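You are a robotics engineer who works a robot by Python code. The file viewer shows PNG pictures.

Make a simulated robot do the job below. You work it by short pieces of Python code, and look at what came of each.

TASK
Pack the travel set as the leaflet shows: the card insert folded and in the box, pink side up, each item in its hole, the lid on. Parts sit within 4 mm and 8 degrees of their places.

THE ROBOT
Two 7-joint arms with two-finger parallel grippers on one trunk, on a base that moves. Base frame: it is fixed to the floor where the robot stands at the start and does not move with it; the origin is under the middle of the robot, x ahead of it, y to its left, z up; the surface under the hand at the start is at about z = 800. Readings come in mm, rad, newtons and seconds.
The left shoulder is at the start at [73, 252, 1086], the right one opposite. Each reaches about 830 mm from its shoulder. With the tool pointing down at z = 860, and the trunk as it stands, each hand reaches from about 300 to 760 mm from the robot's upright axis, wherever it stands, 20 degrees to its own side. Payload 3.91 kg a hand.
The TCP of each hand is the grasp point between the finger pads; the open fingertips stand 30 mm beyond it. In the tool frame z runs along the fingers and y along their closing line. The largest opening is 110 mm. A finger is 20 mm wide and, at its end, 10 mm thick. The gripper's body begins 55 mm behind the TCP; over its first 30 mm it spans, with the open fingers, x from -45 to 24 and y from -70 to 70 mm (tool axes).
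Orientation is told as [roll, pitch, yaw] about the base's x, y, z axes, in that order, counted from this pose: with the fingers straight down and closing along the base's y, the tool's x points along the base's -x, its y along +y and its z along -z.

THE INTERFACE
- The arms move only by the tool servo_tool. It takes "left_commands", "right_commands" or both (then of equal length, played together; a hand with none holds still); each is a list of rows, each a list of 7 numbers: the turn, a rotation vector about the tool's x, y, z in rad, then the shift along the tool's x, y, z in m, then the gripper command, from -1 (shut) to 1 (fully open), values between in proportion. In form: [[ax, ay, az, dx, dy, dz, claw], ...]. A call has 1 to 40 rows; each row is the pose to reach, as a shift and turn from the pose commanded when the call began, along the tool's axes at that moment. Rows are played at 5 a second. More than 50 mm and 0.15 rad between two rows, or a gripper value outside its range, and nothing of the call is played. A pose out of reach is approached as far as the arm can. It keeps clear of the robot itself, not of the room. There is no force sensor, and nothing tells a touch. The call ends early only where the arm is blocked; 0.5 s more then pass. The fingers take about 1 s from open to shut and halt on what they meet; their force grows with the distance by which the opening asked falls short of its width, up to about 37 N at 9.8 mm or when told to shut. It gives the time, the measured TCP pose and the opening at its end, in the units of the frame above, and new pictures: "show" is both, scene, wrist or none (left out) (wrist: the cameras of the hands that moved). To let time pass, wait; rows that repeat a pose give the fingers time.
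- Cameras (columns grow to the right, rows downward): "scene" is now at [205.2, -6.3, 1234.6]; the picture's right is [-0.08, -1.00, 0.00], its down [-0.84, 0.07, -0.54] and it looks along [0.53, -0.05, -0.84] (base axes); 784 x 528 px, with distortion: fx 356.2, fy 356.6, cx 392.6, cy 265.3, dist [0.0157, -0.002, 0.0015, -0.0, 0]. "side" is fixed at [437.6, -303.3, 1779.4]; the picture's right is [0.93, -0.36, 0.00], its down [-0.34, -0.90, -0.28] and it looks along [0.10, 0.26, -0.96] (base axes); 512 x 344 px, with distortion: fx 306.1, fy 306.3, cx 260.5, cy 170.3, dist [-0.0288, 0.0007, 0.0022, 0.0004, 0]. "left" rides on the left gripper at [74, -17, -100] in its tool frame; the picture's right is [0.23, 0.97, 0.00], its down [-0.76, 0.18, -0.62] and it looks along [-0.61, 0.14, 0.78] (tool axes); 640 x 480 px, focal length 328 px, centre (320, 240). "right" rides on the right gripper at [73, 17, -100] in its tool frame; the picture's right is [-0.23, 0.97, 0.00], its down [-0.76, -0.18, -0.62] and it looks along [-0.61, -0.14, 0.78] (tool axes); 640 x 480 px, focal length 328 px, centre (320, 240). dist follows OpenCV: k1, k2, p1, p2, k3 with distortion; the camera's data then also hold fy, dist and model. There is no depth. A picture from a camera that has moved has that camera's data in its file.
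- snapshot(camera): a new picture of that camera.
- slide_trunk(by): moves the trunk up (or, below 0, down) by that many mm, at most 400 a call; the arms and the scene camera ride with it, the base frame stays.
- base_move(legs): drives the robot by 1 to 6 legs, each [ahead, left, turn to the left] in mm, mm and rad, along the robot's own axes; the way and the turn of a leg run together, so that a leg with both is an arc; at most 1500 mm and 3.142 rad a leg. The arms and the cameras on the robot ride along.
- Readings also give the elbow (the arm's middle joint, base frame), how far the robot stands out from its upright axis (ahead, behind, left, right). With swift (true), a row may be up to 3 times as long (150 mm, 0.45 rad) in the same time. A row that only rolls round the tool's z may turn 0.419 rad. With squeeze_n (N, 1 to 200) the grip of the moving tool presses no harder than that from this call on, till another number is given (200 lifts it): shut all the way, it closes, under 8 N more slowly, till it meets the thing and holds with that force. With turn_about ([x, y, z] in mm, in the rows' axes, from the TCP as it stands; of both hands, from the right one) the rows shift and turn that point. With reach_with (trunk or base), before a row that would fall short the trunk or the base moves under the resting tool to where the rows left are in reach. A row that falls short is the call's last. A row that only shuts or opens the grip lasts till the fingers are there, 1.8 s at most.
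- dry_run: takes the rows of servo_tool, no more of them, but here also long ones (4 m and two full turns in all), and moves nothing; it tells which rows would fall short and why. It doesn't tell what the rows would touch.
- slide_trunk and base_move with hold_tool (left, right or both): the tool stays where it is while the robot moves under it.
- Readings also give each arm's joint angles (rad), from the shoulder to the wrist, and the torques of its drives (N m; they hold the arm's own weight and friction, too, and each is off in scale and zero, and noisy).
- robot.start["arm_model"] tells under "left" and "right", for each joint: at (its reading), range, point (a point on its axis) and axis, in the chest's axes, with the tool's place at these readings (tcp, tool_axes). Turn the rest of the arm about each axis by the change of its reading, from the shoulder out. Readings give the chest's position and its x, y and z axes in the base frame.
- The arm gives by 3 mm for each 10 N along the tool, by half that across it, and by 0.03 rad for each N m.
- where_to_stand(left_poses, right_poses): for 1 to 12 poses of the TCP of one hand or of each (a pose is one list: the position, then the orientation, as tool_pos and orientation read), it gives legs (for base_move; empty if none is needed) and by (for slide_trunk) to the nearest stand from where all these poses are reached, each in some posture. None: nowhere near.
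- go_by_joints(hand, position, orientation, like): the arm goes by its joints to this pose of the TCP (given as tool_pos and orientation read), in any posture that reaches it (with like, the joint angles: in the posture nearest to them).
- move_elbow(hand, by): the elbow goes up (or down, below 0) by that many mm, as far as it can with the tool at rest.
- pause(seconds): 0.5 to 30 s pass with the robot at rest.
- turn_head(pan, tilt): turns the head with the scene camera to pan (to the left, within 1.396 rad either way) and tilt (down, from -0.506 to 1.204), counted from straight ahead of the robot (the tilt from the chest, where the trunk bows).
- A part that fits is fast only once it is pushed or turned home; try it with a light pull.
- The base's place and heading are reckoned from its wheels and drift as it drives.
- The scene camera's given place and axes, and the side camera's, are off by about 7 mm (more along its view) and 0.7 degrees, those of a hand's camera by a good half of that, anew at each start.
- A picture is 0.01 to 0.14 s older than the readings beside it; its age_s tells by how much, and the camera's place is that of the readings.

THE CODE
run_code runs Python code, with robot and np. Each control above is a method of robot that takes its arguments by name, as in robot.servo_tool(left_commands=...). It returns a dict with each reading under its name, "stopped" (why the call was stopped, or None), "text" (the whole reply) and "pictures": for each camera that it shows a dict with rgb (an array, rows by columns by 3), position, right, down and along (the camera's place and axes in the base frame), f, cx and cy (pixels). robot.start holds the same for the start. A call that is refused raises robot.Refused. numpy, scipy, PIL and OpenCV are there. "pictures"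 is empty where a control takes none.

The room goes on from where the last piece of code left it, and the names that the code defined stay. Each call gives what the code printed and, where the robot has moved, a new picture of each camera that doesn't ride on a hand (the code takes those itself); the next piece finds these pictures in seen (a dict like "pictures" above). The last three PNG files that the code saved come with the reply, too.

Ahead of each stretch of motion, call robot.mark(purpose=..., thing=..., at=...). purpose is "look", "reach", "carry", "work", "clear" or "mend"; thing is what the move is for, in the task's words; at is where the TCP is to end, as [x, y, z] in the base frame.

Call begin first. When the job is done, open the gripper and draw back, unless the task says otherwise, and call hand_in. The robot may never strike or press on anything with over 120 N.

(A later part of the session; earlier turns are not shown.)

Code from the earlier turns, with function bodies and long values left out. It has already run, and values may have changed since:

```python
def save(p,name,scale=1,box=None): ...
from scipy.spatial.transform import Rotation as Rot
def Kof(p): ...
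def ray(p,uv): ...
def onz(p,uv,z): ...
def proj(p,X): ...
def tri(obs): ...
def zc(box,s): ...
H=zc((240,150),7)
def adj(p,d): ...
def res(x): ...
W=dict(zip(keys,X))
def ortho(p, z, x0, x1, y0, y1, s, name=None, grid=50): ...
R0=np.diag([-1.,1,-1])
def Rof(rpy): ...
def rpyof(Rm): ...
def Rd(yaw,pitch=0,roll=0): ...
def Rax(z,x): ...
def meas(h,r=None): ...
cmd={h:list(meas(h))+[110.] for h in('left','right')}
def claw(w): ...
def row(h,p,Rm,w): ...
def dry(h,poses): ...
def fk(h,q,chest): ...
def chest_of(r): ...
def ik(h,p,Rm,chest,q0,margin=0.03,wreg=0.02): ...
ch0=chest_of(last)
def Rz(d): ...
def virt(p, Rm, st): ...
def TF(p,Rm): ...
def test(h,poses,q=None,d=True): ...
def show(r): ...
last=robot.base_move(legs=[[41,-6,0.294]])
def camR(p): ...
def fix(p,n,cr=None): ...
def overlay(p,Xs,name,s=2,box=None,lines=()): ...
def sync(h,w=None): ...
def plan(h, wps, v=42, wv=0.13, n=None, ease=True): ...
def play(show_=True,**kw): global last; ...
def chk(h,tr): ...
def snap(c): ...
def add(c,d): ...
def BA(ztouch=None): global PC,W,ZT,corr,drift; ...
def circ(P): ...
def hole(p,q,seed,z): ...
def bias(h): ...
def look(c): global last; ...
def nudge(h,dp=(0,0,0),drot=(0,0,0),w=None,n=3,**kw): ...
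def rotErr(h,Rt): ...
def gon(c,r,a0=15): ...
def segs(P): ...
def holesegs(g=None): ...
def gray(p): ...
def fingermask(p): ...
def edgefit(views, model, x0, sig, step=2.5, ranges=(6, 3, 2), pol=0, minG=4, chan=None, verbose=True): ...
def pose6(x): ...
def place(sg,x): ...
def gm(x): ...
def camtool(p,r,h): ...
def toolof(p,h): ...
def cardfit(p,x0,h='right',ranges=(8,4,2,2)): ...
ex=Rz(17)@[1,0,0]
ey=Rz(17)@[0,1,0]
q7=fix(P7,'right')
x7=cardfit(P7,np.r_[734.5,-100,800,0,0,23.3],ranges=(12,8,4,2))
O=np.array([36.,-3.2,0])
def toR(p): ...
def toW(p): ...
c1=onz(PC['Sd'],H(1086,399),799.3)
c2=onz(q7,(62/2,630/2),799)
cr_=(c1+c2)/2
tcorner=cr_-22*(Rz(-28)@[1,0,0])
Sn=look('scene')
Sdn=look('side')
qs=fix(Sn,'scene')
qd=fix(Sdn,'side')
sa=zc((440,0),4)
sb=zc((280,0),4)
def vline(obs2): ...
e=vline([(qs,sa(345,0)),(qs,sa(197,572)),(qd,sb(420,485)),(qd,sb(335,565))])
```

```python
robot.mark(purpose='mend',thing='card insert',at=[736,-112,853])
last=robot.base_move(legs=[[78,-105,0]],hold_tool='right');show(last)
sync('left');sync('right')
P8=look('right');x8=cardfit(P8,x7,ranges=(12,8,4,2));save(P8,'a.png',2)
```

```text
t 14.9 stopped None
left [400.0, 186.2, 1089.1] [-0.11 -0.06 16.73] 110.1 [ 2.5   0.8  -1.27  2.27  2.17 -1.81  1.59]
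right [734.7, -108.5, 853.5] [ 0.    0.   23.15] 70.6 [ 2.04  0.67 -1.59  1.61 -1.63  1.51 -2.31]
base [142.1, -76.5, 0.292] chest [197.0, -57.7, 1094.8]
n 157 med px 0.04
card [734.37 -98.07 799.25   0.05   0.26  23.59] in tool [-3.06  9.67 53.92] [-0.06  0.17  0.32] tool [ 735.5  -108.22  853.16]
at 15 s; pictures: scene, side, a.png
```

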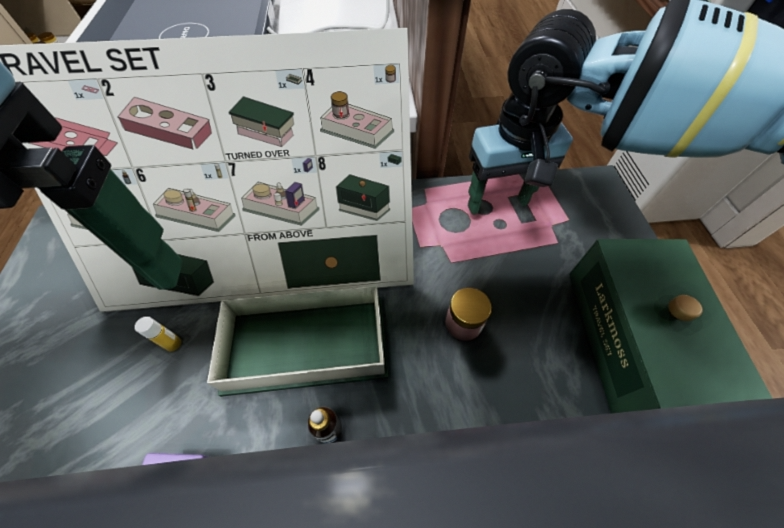

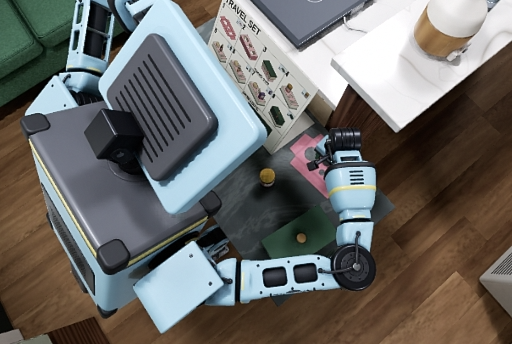

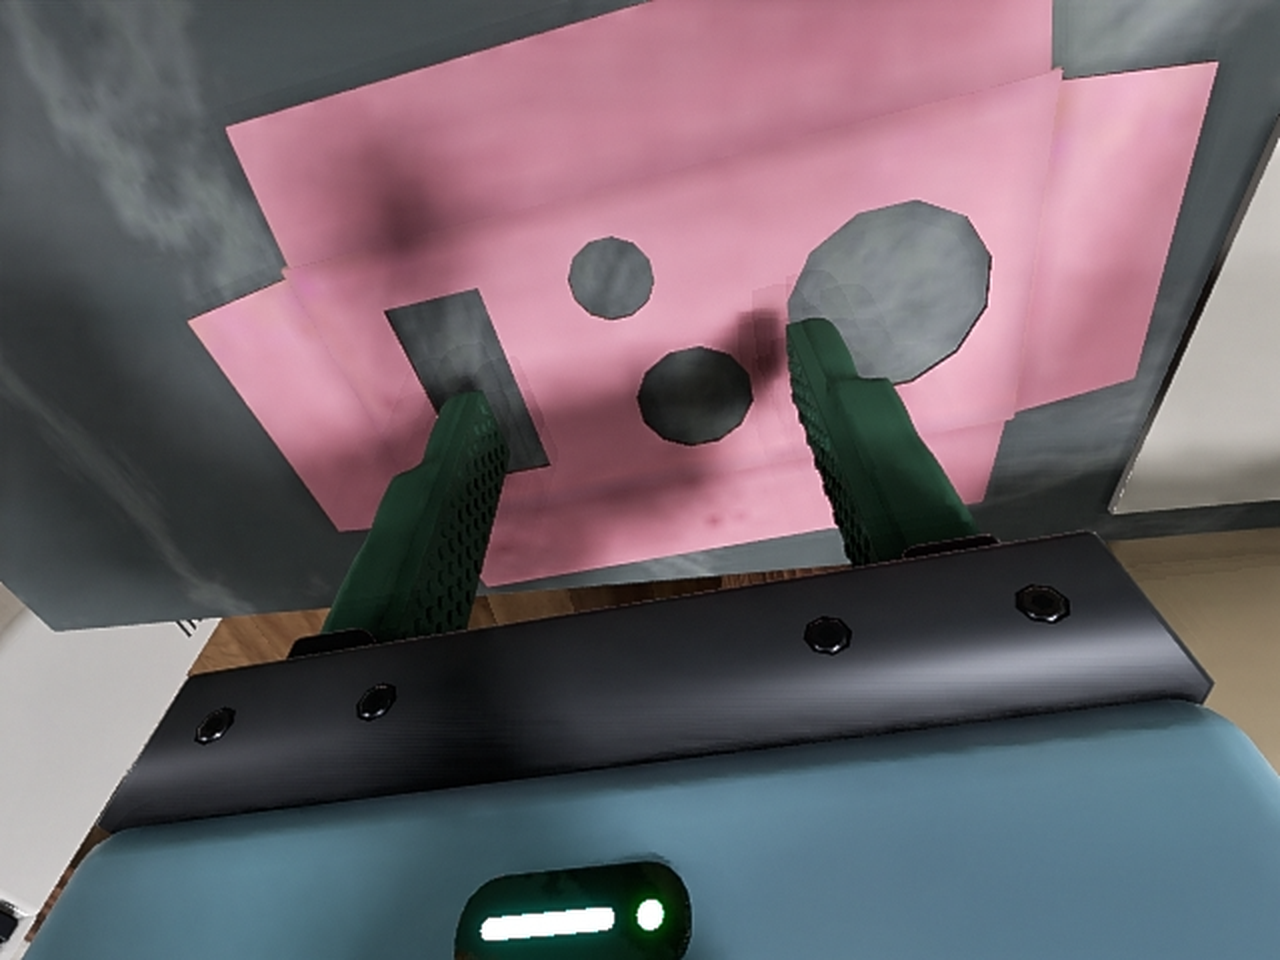

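```python
c8=onz(fix(P8,'right'),(53/2,631/2),799.3);print('corner',c8,toR(c8))
yawc=23.4
gp=x8[:3]+Rz(yawc)@[-0.5,-6.4,0]
robot.mark(purpose='reach',thing='card insert',at=[gp[0],gp[1],830])
tr=plan('right',[(np.r_[gp[:2],845],Rd(yawc),87),(np.r_[gp[:2],838],None,86),(np.r_[gp[:2],828],None,86)],v=7)
play(right=tr);print(last['right_joint torques'])
P9=look('right');x9=cardfit(P9,x8,ranges=(12,8,4,2));save(P9,'a.png',3,(120,40,600,330))
```

```text
corner [ 890.79 -305.43  799.3 ] [ 729.08 -538.94  799.3 ]
right N 6 t 16.2 [ 736.9 -104.2  829.8] [ 0.   -0.06 23.15] w 86.5 err [ 0.44 -0.05  1.8 ] [ 0.02 -0.05 -0.25] q [ 2.    0.65 -1.6   1.58 -1.66  1.47 -2.32]
[17.04, 1.02, 7.97, 0.58, -0.3, 0.09, 0.03]
n 159 med px 0.06
card [733.59 -98.28 800.01  -0.1    0.24  23.51] in tool [ 0.45  7.2  30.62] [-0.09  0.18  0.34] tool [ 736.87 -104.71  830.63]
at 16 s; pictures: scene, side, a.png
```

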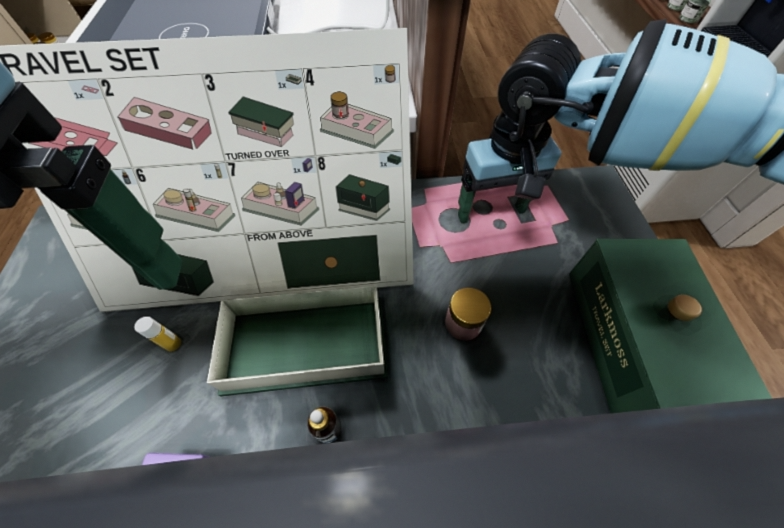

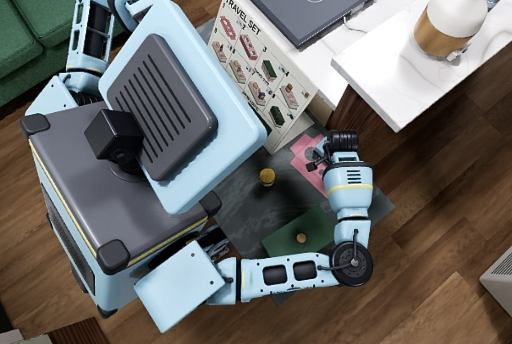

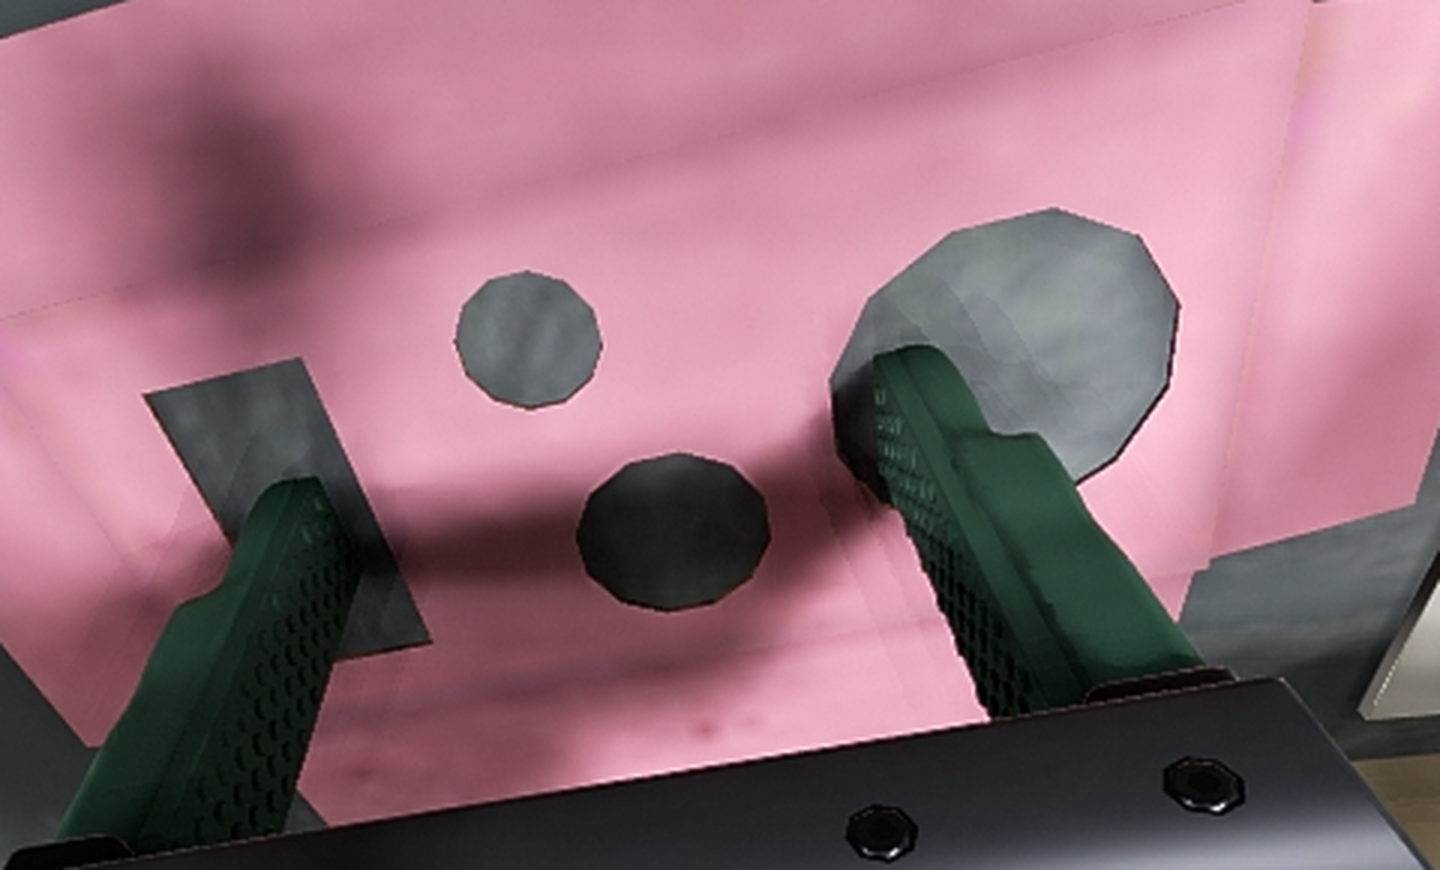

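```python
p,Rm,_=cmd['right']
play(right=[(p,Rm,71)]*2,squeeze_n=4)
robot.mark(purpose='carry',thing='card insert',at=list(toW([714.9,-524.9,830])))
z=827.3
tr=plan('right',[(toW([646,-380,z]),Rd(17-14),None),(toW([654,-445,z]),Rd(17-36),None),(toW([675,-485,z]),Rd(17-45),None)],v=22,wv=.1)
chk('right',tr)
play(right=tr);print(last['right_joint torques'])
def cardguess(h='right',rel=(-0.5,6.4,30.6)):
    tp,tR=meas(h);return np.r_[tp+tR@rel,np.degrees(rpyof(tR))]
P10=look('right');x10=cardfit(P10,cardguess());save(P10,'a.png',2)
```

```text
right N 2 t 17.6 [ 737.  -104.2  829.8] [ 0.   -0.17 23.43] w 76.1 err [ 0.54 -0.05  1.8 ] [ 0.07 -0.16  0.03] q [ 2.    0.65 -1.6   1.58 -1.66  1.47 -2.32]
every row is in reach
right N 12 t 20.4 [ 822.3 -271.   829.4] [  0.06   0.11 -28.02] w 76.1 err [-1.01 -1.34  2.1 ] [ 0.1   0.07 -0.02] q [ 1.97  0.88 -1.56  1.32 -1.63  1.46 -1.92]
[15.5, 2.41, 7.38, -0.39, -0.45, -0.14, 0.09]
n 152 med px 0.06
card [ 826.91 -266.33  800.05   -0.1     0.15  -28.25] in tool [-0.25  6.39 30.5 ] [-0.14 -0.05 -0.08] tool [ 823.76 -271.92  830.55]
at 20 s; pictures: scene, side, a.png
```

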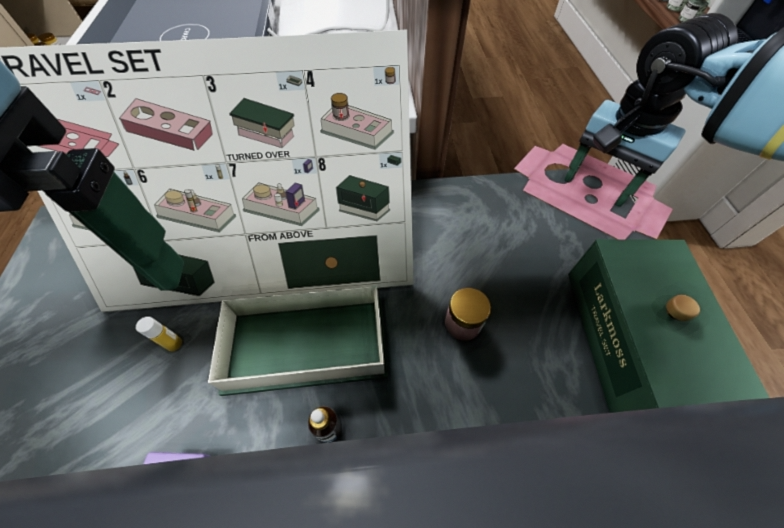

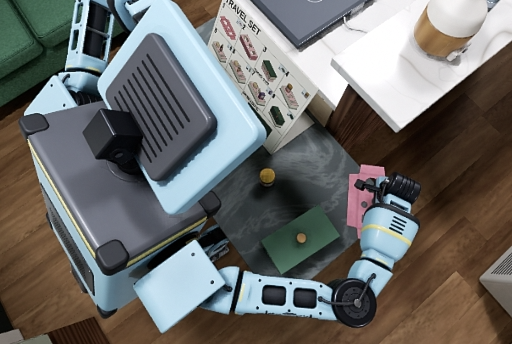

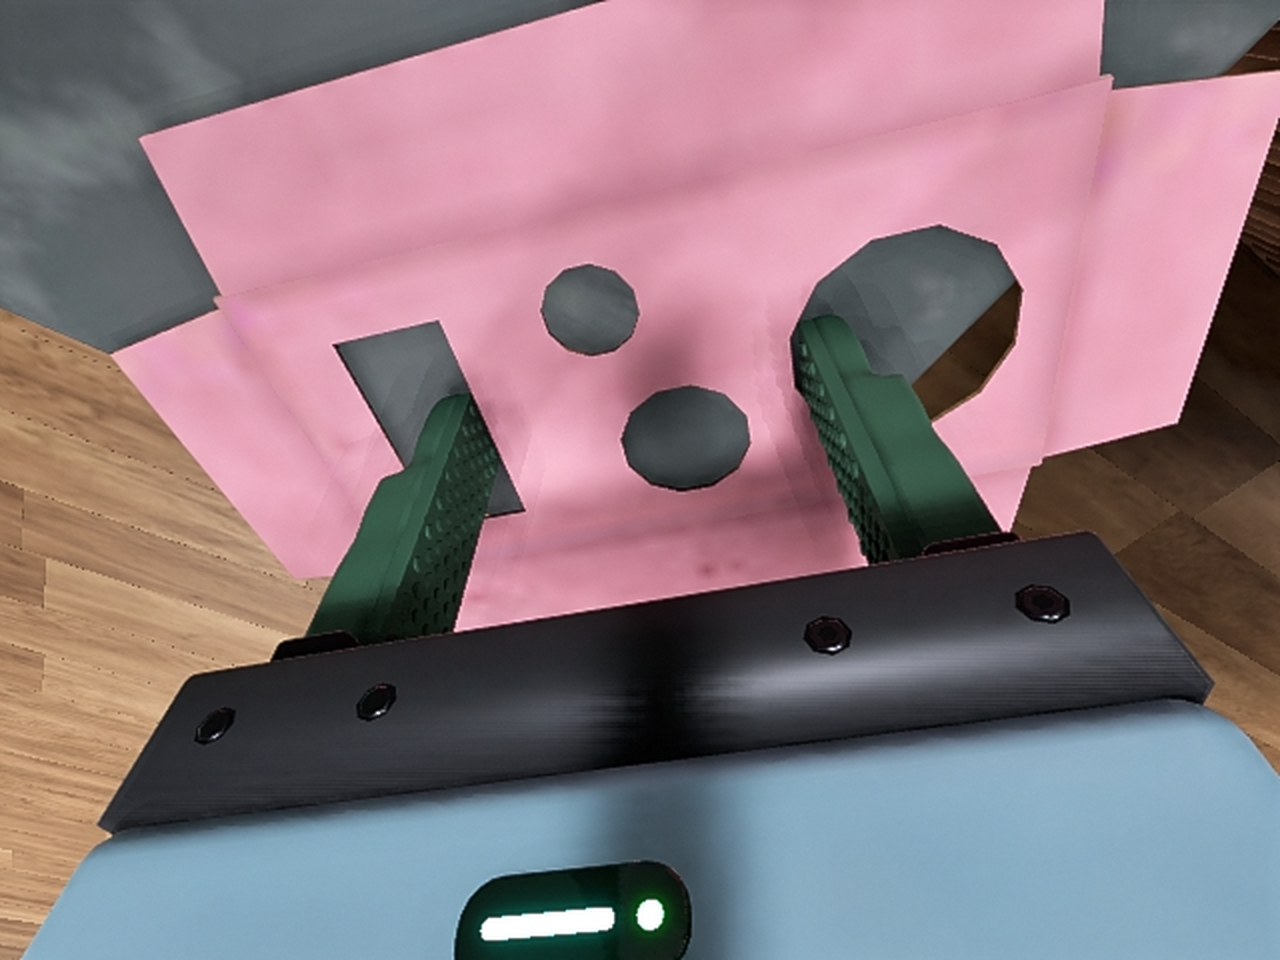

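```python
q=fix(P10,'right');tp,tR=toolof(P10,'right');zt=x10[2]-1
for uv in[(0,307),(111,352),(1272,27),(1222,73),(1016,285),(915,388)]:
    X_=onz(q,(uv[0]/2-.25,uv[1]/2-.25),zt);print(toR(X_),toR(X_)-toR(tp))
print(toR(tp),toR(meas('right')[0]),toR(cmd['right'][0]))
```

```text
[ 544.49 -542.82  799.05] [-130.28  -55.52  -31.5 ]
[ 566.23 -542.23  799.05] [-108.53  -54.94  -31.5 ]
[ 729.4  -369.23  799.05] [ 54.63 118.06 -31.5 ]
[ 728.82 -377.51  799.05] [ 54.05 109.78 -31.5 ]
[ 729.95 -422.58  799.05] [ 55.18  64.72 -31.5 ]
[ 730.5  -452.12  799.05] [ 55.73  35.17 -31.5 ]
[ 674.77 -487.3   830.55] [ 673.65 -485.99  829.4 ] [ 675.  -485.   827.3]
at 20 s; pictures: none, as the robot has not moved
```

```python
p,Rm,_=cmd['right']
tr=plan('right',[(p+40.3*ex-41.5*ey,None,None)],v=14)
play(right=tr);print(last['right_joint torques'])
P11=look('right');x11=cardfit(P11,cardguess(rel=(-.3,6.4,800.0-0 and meas('right')[0][2]-799.6)));save(P11,'a.png',2)
```

```text
right N 7 t 22.4 [ 873.8 -297.9  827.5] [  0.11  -0.06 -27.79] w 76.3 err [-0.18 -0.34  0.2 ] [ 0.07 -0.1   0.21] q [ 1.97  0.77 -1.55  0.99 -1.61  1.46 -2.15]
[17.57, 3.24, 6.46, 0.07, -0.41, -0.1, 0.06]
n 147 med px 0.05
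card [ 877.43 -291.61  798.05   -0.1     0.26  -28.3 ] in tool [ 0.1   6.41 28.18] [-0.29  0.23 -0.44] tool [ 874.5  -297.41  826.21]
at 22 s; pictures: scene, side, a.png
```

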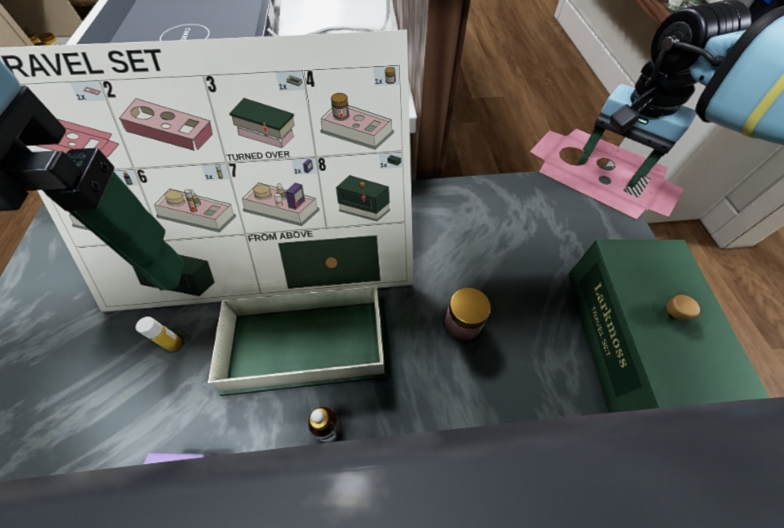

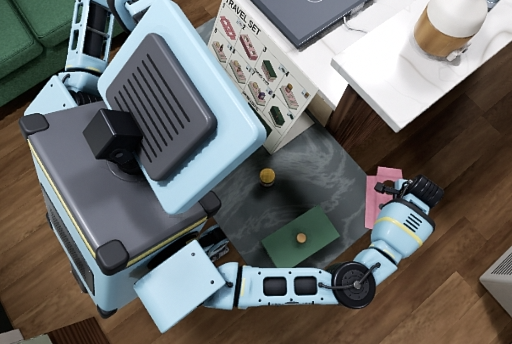

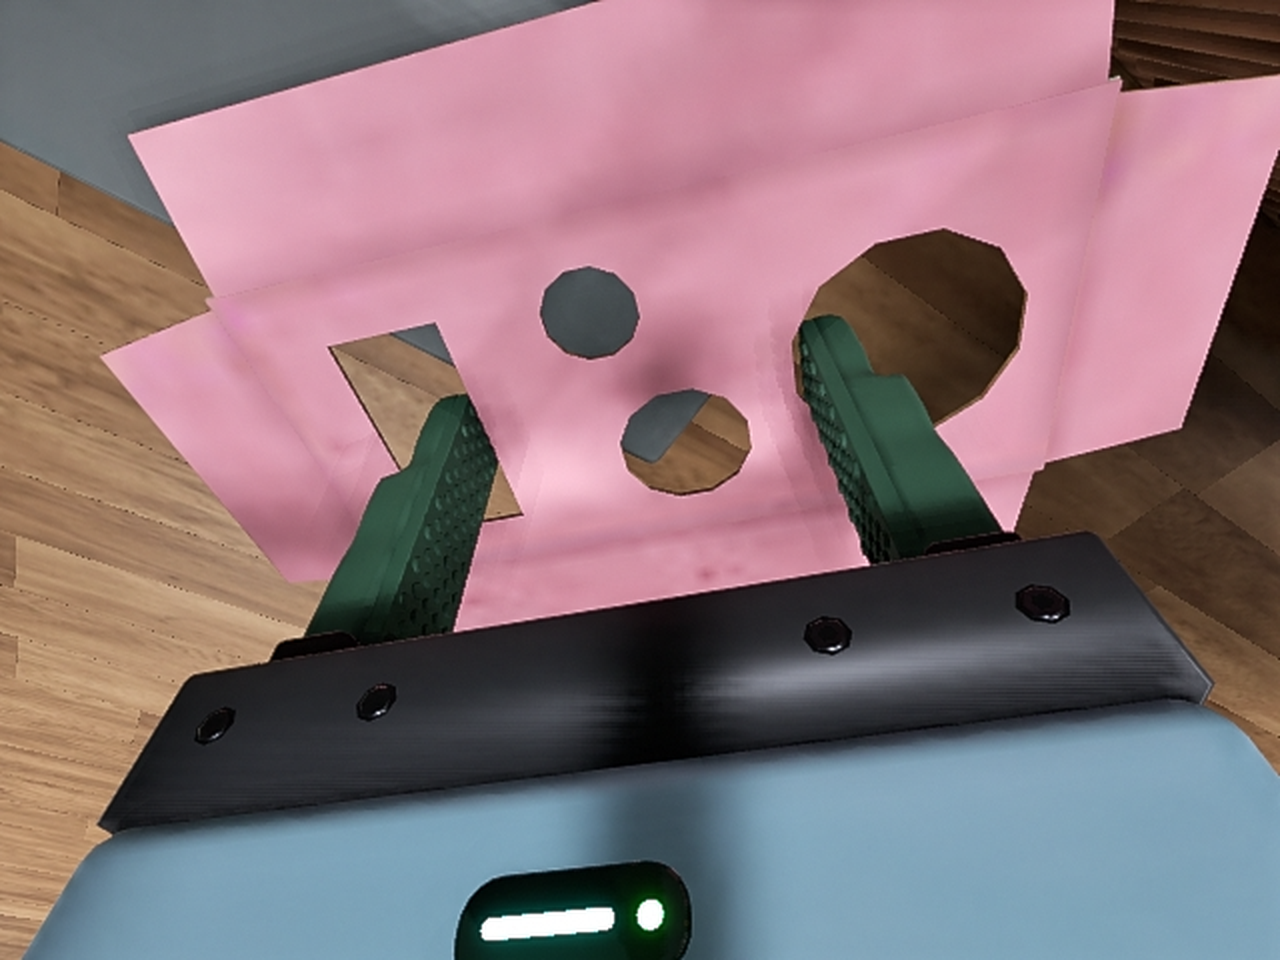

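```python
p,Rm,_=cmd['right']
robot.mark(purpose='reach',thing='card insert',at=list(p-[0,0,13]))
play(right=plan('right',[(p-[0,0,13],None,None)],v=5));print(last['right_joint torques'])
P12=look('right');x12=cardfit(P12,cardguess(rel=(0,6.4,meas('right')[0][2]-799.4)));save(P12,'a.png',2)
```

```text
right N 5 t 23.6 [ 874.3 -297.8  816.3] [  0.06  -0.34 -28.02] w 76.7 err [ 0.32 -0.24  2.  ] [-0.11 -0.33 -0.02] q [ 1.95  0.77 -1.55  0.98 -1.62  1.44 -2.15]
[16.85, 1.09, 6.34, 0.17, -0.07, -0.12, -0.01]
n 142 med px 0.06
card [ 878.56 -292.62  799.99   -0.11    0.19  -28.78] in tool [ 0.3   6.47 17.43] [-0.26  0.46 -0.76] tool [ 875.69 -298.48  817.41]
at 24 s; pictures: scene, side, a.png
```

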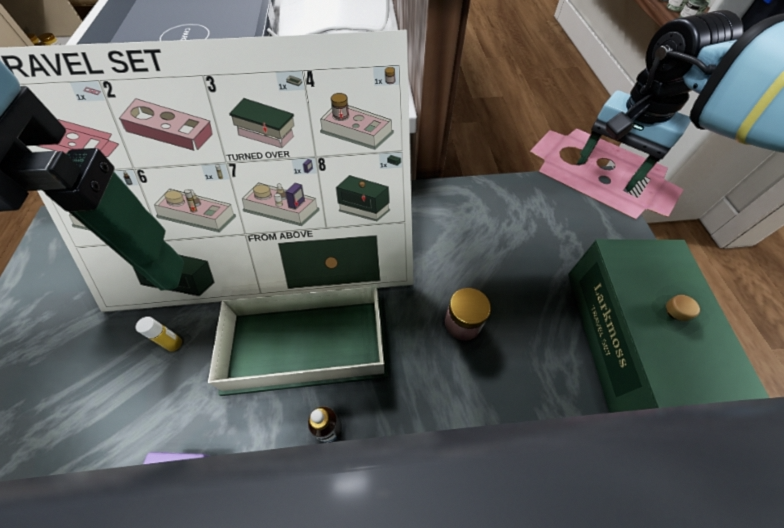

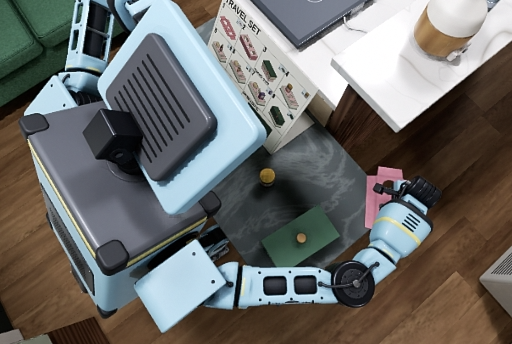

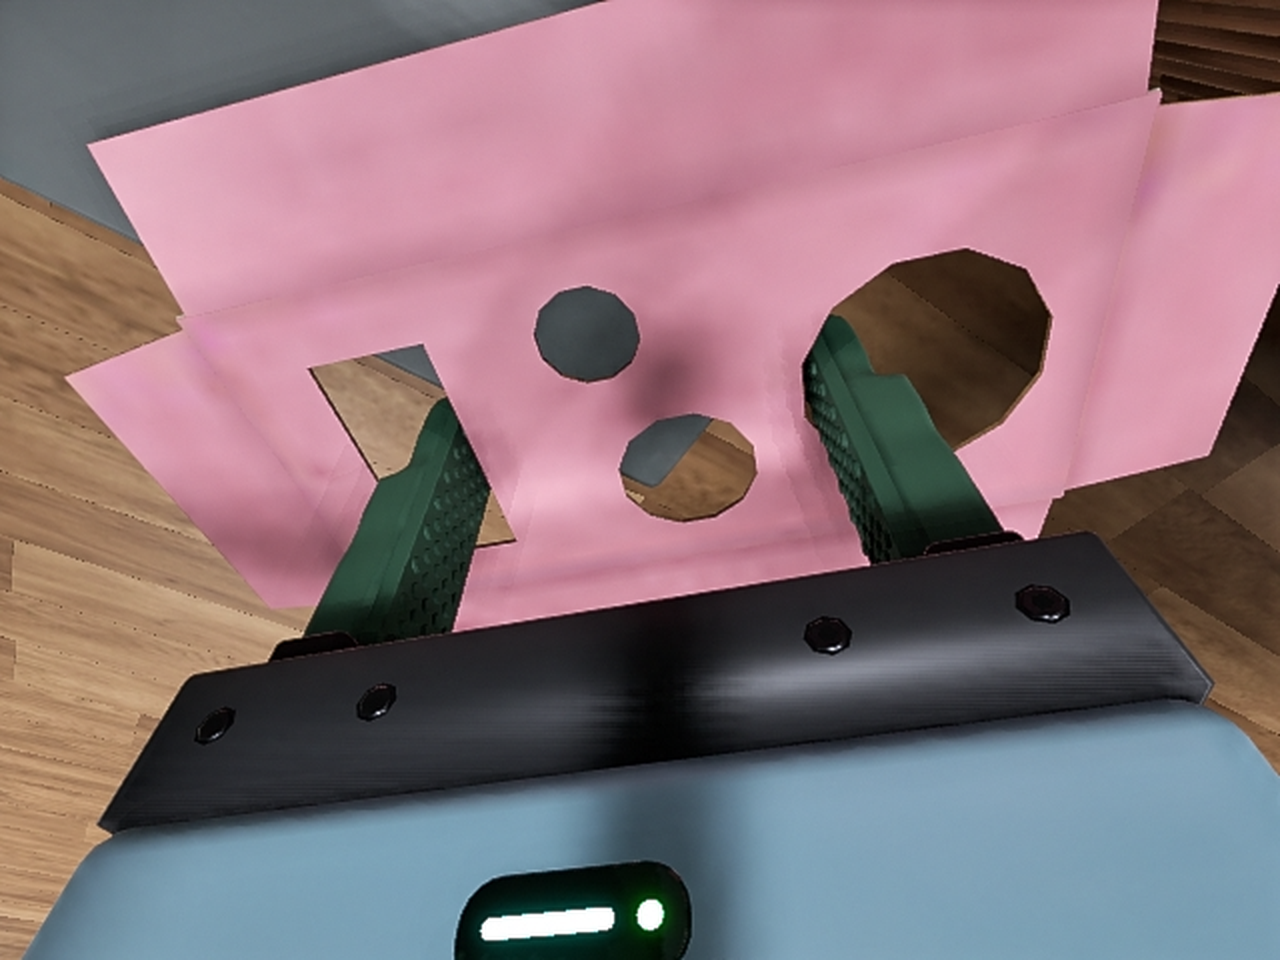

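```python
def Rx(d): return Rot.from_euler('x',d,degrees=True).as_matrix()
chO=(np.array([52.2+4,0,1096.]),ch0[1])   # chest in robot frame
qR0=np.array(last['right_joint angles']);qL0=np.array(last['left_joint angles'])
def track(h,q,poses,p0=None):
    pp,RR=fk(h,q,chO)[:2]
    for p,Rm in poses:
        rv=Rot.from_matrix(Rm@RR.T).as_rotvec()
        for s in np.linspace(0,1,8)[1:]: q,e,a=ik(h,pp+(p-pp)*s,Rot.from_rotvec(s*rv).as_matrix()@RR,chO,q)
        pp,RR=np.array(p,float),Rm
        print('  ',h,q,round(e,1),round(a,3),'elbow',fk(h,q,chO)[2][3].round(0))
for beta in(35,45):
    Cc=np.array([400,-70,990.]);n_=Rx(beta)@[0,0,1];d_=Rx(beta)@[0,-1,0]
    print(beta,n_,d_)
    track('right',qR0,[(np.array([500,-350,980.]),Rd(-90)),(Cc+17*n_,Rx(beta)@Rd(-135)),(Cc+17*n_,Rx(beta)@Rd(-180)),(Cc+17*n_,Rx(beta)@Rd(-90)),(Cc+17*n_,Rx(beta)@Rd(0))])
    RLf=Rax(d_,-n_)
    track('left',qL0,[(Cc-170*d_+16*n_,RLf),(Cc-108*d_-24*n_,RLf),(Cc-50*d_+16*n_,RLf),(Cc-50*d_-28*n_,RLf)])
```

```text
35 [ 0.   -0.57  0.82] [ 0.   -0.82 -0.57]
   right [ 2.21  1.07 -1.45  1.8  -1.48  1.76 -0.83] 0.0 0.0 elbow [ 257. -530. 1108.]
   right [ 2.16  0.84 -1.38  2.21 -1.29  1.14  0.59] 0.0 0.0 elbow [ 316. -481. 1104.]
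   right [ 2.22  0.85 -1.45  2.21 -1.26  1.09  1.36] 0.0 0.0 elbow [ 314. -482. 1117.]
   right [ 2.1   0.83 -1.31  2.21 -1.31  1.17 -0.19] 0.0 0.0 elbow [ 319. -479. 1093.]
   right [ 2.01  0.81 -1.2   2.21 -1.35  1.25 -1.74] 0.0 0.0 elbow [ 322. -474. 1072.]
   left [ 1.92  0.79 -0.92  2.18  1.93 -1.12 -0.18] 0.0 0.0 elbow [ 323.  473. 1057.]
   left [ 1.8   0.76 -1.03  2.23  1.75 -1.02 -0.18] 0.0 0.0 elbow [ 325.  463. 1023.]
   left [ 1.86  0.55 -1.12  2.15  1.58 -0.99 -0.02] 0.0 0.0 elbow [ 366.  402. 1026.]
   left [ 1.77  0.64 -1.14  2.2   1.57 -0.95 -0.1 ] 0.0 0.0 elbow [ 345.  429. 1005.]
45 [ 0.   -0.71  0.71] [ 0.   -0.71 -0.71]
   right [ 2.21  1.07 -1.45  1.8  -1.48  1.76 -0.83] 0.0 0.0 elbow [ 257. -530. 1108.]
   right [ 2.09  0.94 -1.37  2.24 -1.25  0.96  0.48] 0.0 0.0 elbow [ 295. -502. 1087.]
   right [ 2.16  0.94 -1.45  2.24 -1.22  0.92  1.24] 0.0 0.0 elbow [ 293. -504. 1100.]
   right [ 2.02  0.93 -1.3   2.24 -1.27  1.   -0.29] 0.0 0.0 elbow [ 296. -501. 1075.]
   right [ 1.91  0.9  -1.17  2.24 -1.31  1.08 -1.84] 0.0 0.0 elbow [ 299. -496. 1053.]
   left [ 2.07  0.64 -0.95  2.08  1.91 -1.32 -0.05] 0.0 0.0 elbow [ 355.  431. 1092.]
   left [ 1.94  0.65 -1.04  2.17  1.75 -1.21 -0.06] 0.0 0.0 elbow [ 352.  433. 1053.]
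   left [ 1.96  0.45 -1.14  2.08  1.6  -1.17  0.05] 0.0 0.0 elbow [ 383.  373. 1053.]
   left [ 1.88  0.56 -1.14  2.16  1.59 -1.14 -0.02] 0.0 0.0 elbow [ 365.  407. 1032.]
at 24 s; pictures: none, as the robot has not moved
```

```python
p,Rm,_=cmd['right']
play(right=[(p+[0,0,1],Rm,50)],squeeze_n=26)
robot.mark(purpose='carry',thing='card insert',at=list(toW([590,-430,975])))
tr=plan('right',[(p+[0,0,35]-3*ex,None,None),(toW([675,-495,920]),Rd(17-55),None),(toW([590,-430,975]),Rd(17-85),None)],v=40,wv=.14)
play(right=tr)
P13=look('right');x13=cardfit(P13,cardguess(rel=(.3,6.4,17.4)));save(P13,'a.png',2)
```

```text
right N 1 t 24.2 [ 874.5 -297.6  815.8] [ -0.23  -0.23 -28.02] w 75.7 err [ 0.52 -0.04  0.5 ] [-0.31 -0.09 -0.02] q [ 1.95  0.76 -1.55  0.97 -1.62  1.44 -2.15]
right N 9 t 26.5 [ 727.  -242.4  974. ] [ -0.11   0.34 -67.78] w 75.8 err [ 1.06 -0.49 -1.  ] [0.28 0.24 0.22] q [ 2.2   1.02 -1.46  1.77 -1.48  1.74 -0.9 ]
n 119 med px 0.08
card [ 733.28 -241.12  957.9     0.11    0.52  -68.52] in tool [ 0.42  6.47 16.84] [ 0.05  0.24 -0.6 ] tool [ 727.45 -244.02  974.73]
at 26 s; pictures: scene, side, a.png
```

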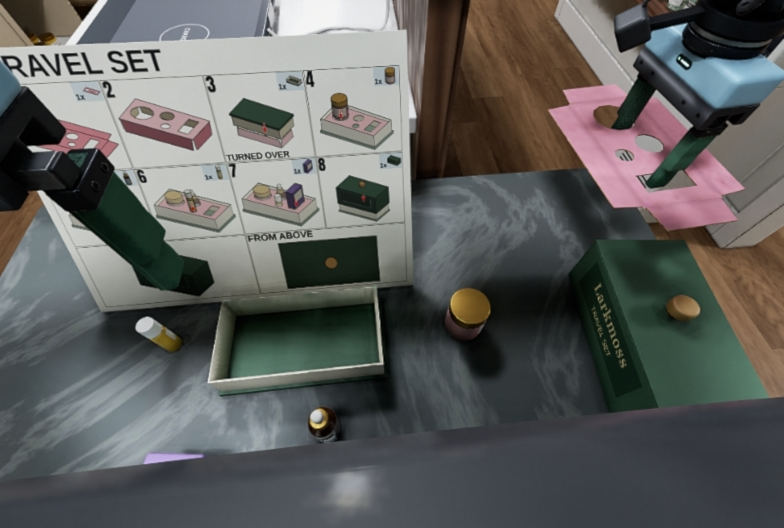

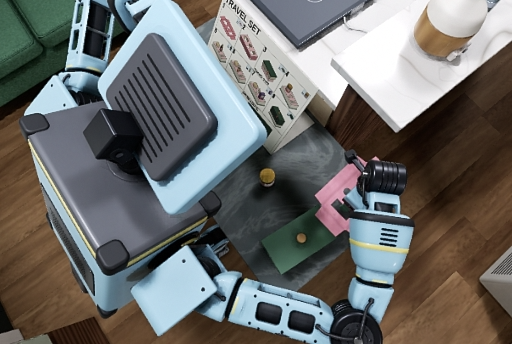

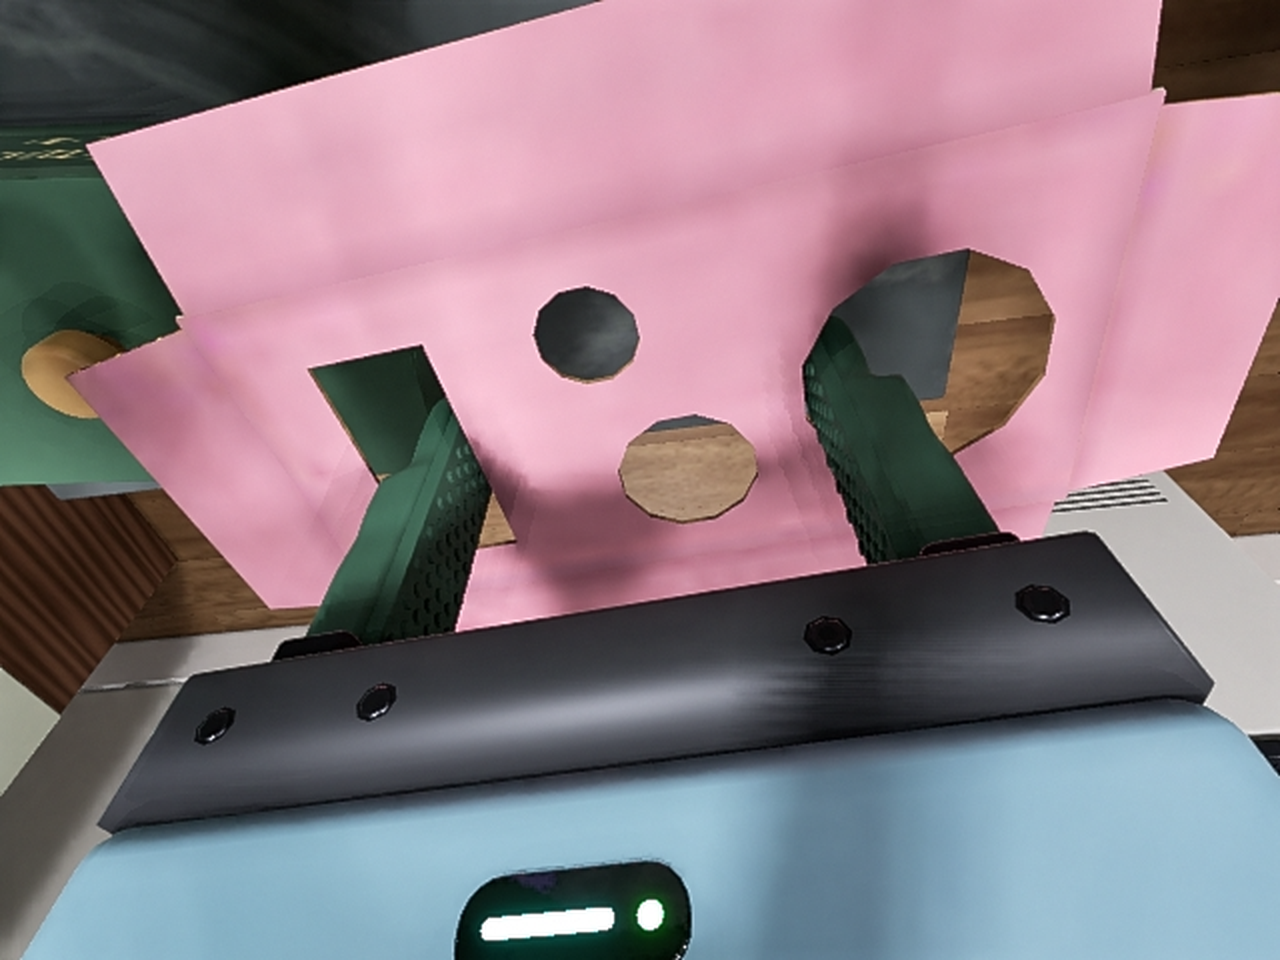

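```python
robot.mark(purpose='carry',thing='card insert',at=list(toW([505,-325,975])))
last=robot.base_move(legs=[[-85,102,0]]);show(last)
sync('left');sync('right')
Pa={c:look(c) for c in['scene','left','right']}
overlay(fix(Pa['scene'],'scene'),W.values(),'a.png',3,(200,200,640,420))
overlay(fix(Pa['left'],'left'),W.values(),'b.png',3,(0,0,400,300))
```

```text
t 28.4 stopped None
left [291.2, 258.0, 1088.4] [-0.11  0.   16.67] 110.1 [ 2.5   0.8  -1.28  2.28  2.17 -1.8   1.59]
right [617.1, -171.2, 974.1] [  0.     0.11 -67.95] 75.8 [ 2.2   1.02 -1.46  1.77 -1.48  1.74 -0.9 ]
base [33.0, 0.3, 0.296] chest [87.1, 14.5, 1096.5]
at 28 s; pictures: scene, side, a.png, b.png
```

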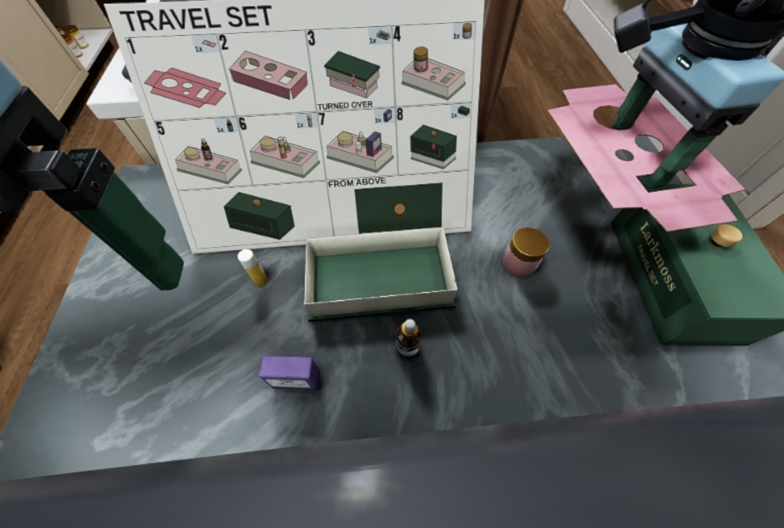

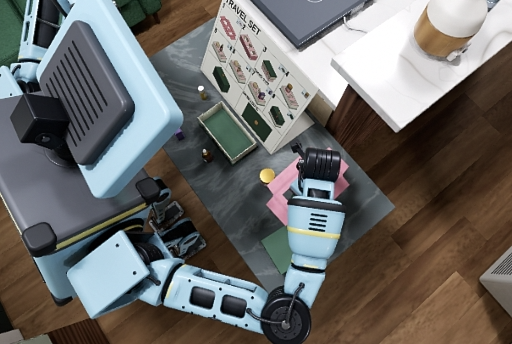

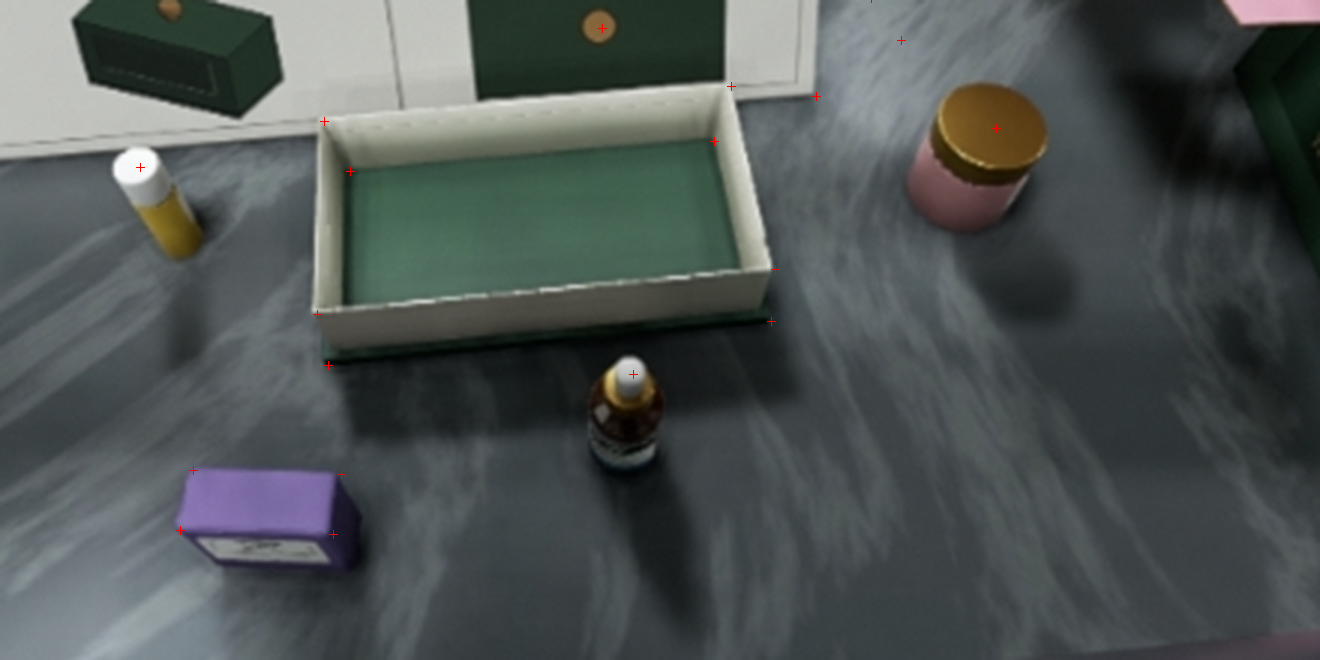

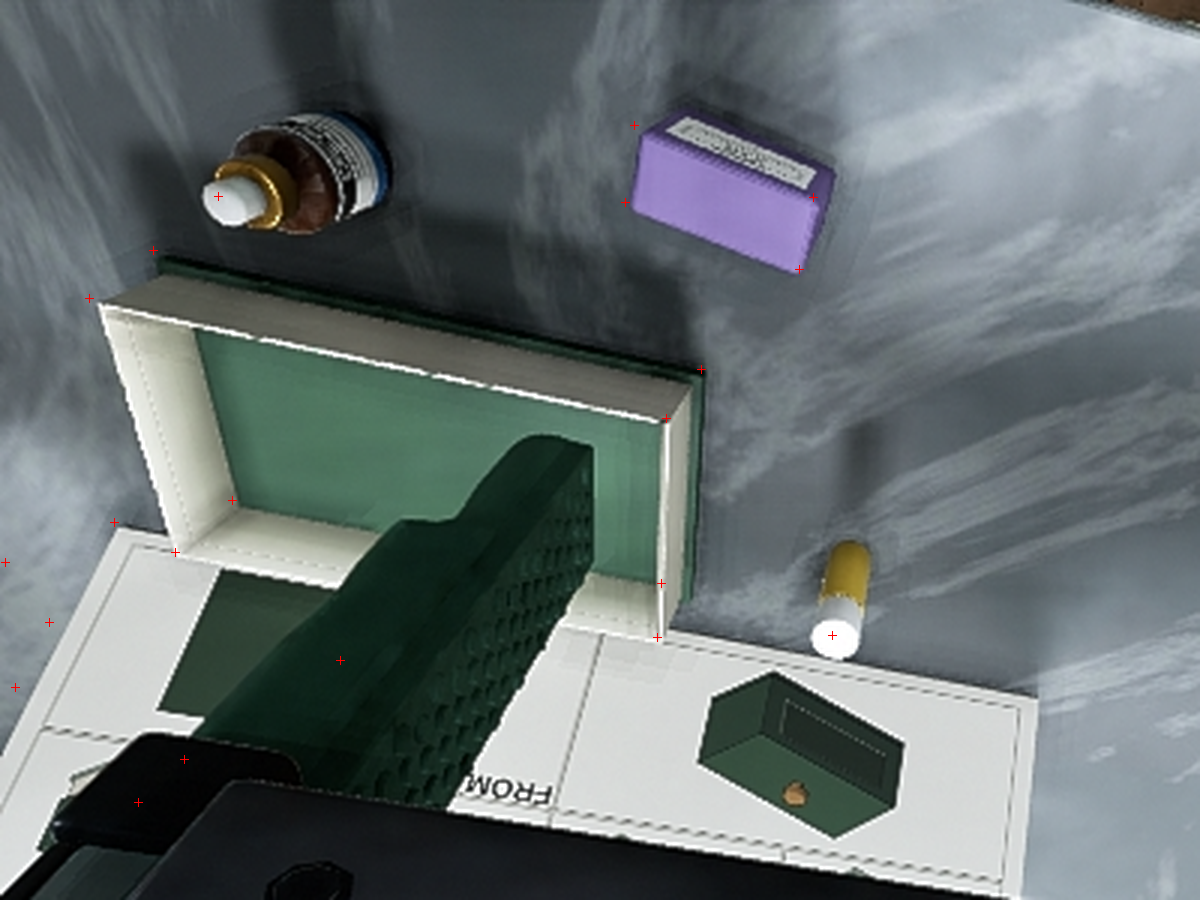

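```python
beta=40;RB=Rz(17)@Rx(beta);n_=RB@[0,0,1];d_=RB@[0,-1,0];u_=RB@[1,0,0]
Cc=toW([400,-70,995])
CREL=np.array([0.3,6.4,15.8])
def rpose(roll):
    Rm=RB@Rd(roll);return Cc-Rm@CREL,Rm
RLf=Rax(d_,-n_)
HV,HU,FL=90.1,44.3,31.2
def lpose(s,h,du=0): return Cc-d_*(HV+s+30)+n_*h+u_*du
def cardoutline(ang=(0,0,0,0)):
    # flaps: near(-u), far(+u), left(+v), right(-v); returns dict of polylines in card frame
    out={'deck':[(-HU,-HV,0),(HU,-HV,0),(HU,HV,0),(-HU,HV,0),(-HU,-HV,0)]}
    for k,a,sg in(('near',ang[0],-1),('far',ang[1],1)):
        c,s=np.cos(np.radians(a))*FL,np.sin(np.radians(a))*FL
        out[k]=[(sg*HU,-88.2,0),(sg*(HU+c),-84.3,-s),(sg*(HU+c),84.3,-s),(sg*HU,88.2,0)]
    for k,a,sg in(('left',ang[2],1),('right',ang[3],-1)):
        c,s=np.cos(np.radians(a))*FL,np.sin(np.radians(a))*FL
        out[k]=[(-42.3,sg*HV,0),(-38.4,sg*(HV+c),-s),(38.4,sg*(HV+c),-s),(42.3,sg*HV,0)]
    return {k:np.array(v,float) for k,v in out.items()}
def cardworld(tp,tR,P): return tp+(CREL+np.array(P)@R0)@tR.T
pR,RR=rpose(-180)
trR=plan('right',[(toW([440,-200,1000]),Rz(17)@Rx(20)@Rd(-135),None),(pR,RR,None)],v=40,wv=.14)
trL=plan('left',[(lpose(85,35),Rz(17)@Rx(-30)@Rd(-60),60),(lpose(45,24),RLf,40),(lpose(18,20),RLf,40)],n=len(trR)+3)
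print(len(trR),len(trL))
allp=np.vstack([np.linspace(a,b,10) for v in cardoutline().values() for a,b in zip(v,v[1:])])
for i,(p,Rm,w) in enumerate(trL):
    a=trR[min(i,len(trR)-1)];Cw=cardworld(a[0],a[1],allp)
    F_=np.array([p+Rm@[xx,sg*(w/2+yy),zz] for xx in(-10,10) for sg in(-1,1) for yy in(0,10) for zz in(30,10,-20)])
    print(i,round(np.linalg.norm(Cw[:,None]-F_[None],axis=2).min()),round(Cw[:,2].min()),round(max(toR(c)[0] for c in Cw)),end=' | ')
trR2=trR+[trR[-1]]*(len(trL)-len(trR))
print(robot.dry_run(left_commands=[row('left',*x) for x in trL],right_commands=[row('right',*x) for x in trR2])['text'])
```

```text
15 18
0 385 958 633 | 1 354 957 624 | 2 316 956 616 | 3 282 954 607 | 4 251 952 596 | 5 224 950 584 | 6 194 947 570 | 7 167 944 556 | 8 143 937 545 | 9 122 931 533 | 10 104 926 520 | 11 83 922 506 | 12 63 919 491 | 13 46 917 479 | 14 34 917 476 | 15 23 917 476 | 16 12 917 476 | 17 12 917 476 | left hand would fall short: row 3, 4, 5, 6, 7, 8, 9, 10, 11, 12, 13, 14, 15, 16, 17, 18 (row 3: the arm would meet the robot's body; short by 15.0 mm and 0.087 rad; another posture of the arm reaches the last pose; with reach_with the robot looks for a place from which the rows are in reach)
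at 28 s; pictures: scene, side
```

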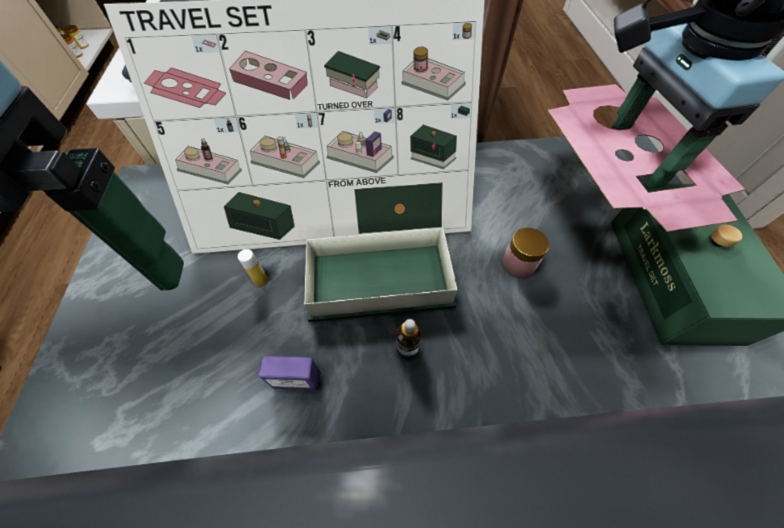

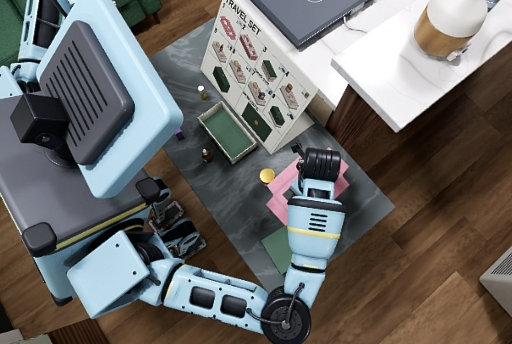

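```python
Cc=toW([420,-70,975])
pR,RR=rpose(-180)
trR=plan('right',[(toW([455,-200,990]),Rz(17)@Rx(20)@Rd(-135),None),(pR,RR,None)],v=40,wv=.14)
trL=plan('left',[(toW([385,135,1075]),Rz(17)@Rx(-15)@Rd(-30),80),(lpose(55,26),Rz(17)@Rx(-42)@Rd(-78),45),(lpose(18,20),RLf,40)],n=len(trR)+2)
print(len(trR),len(trL))
for i,(p,Rm,w) in enumerate(trL):
    a=trR[min(i,len(trR)-1)];Cw=cardworld(a[0],a[1],allp)
    F_=np.array([p+Rm@[xx,sg*(w/2+yy),zz] for xx in(-10,10) for sg in(-1,1) for yy in(0,10) for zz in(30,10,-20)])
    print(i,round(np.linalg.norm(Cw[:,None]-F_[None],axis=2).min()),round(Cw[:,2].min()),round(max(toR(c)[0] for c in Cw)),end=' | ')
trR2=trR+[trR[-1]]*(len(trL)-len(trR))
print(robot.dry_run(left_commands=[row('left',*x) for x in trL],right_commands=[row('right',*x) for x in trR2])['text'])
ext=[(lpose(-12,-27),RLf,40),(lpose(45,20),RLf,40),(lpose(-70,17),RLf,110),(lpose(-70,-28),RLf,110)]
extR=[(pR,RR,50),rpose(-90)+(50,),rpose(0)+(50,),rpose(0)+(50,)]
print(robot.dry_run(left_commands=[row('left',*x) for x in trL+ext],right_commands=[row('right',*x) for x in trR2+extR])['text'])
```

```text
15 17
0 386 958 634 | 1 357 956 627 | 2 320 953 622 | 3 286 950 615 | 4 256 947 606 | 5 228 943 596 | 6 196 939 583 | 7 164 933 571 | 8 135 924 562 | 9 110 917 551 | 10 89 910 539 | 11 69 904 525 | 12 45 900 511 | 13 29 898 499 | 14 14 897 496 | 15 13 897 496 | 16 12 897 496 | every row is in reach
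every row is in reach
at 28 s; pictures: scene, side
```

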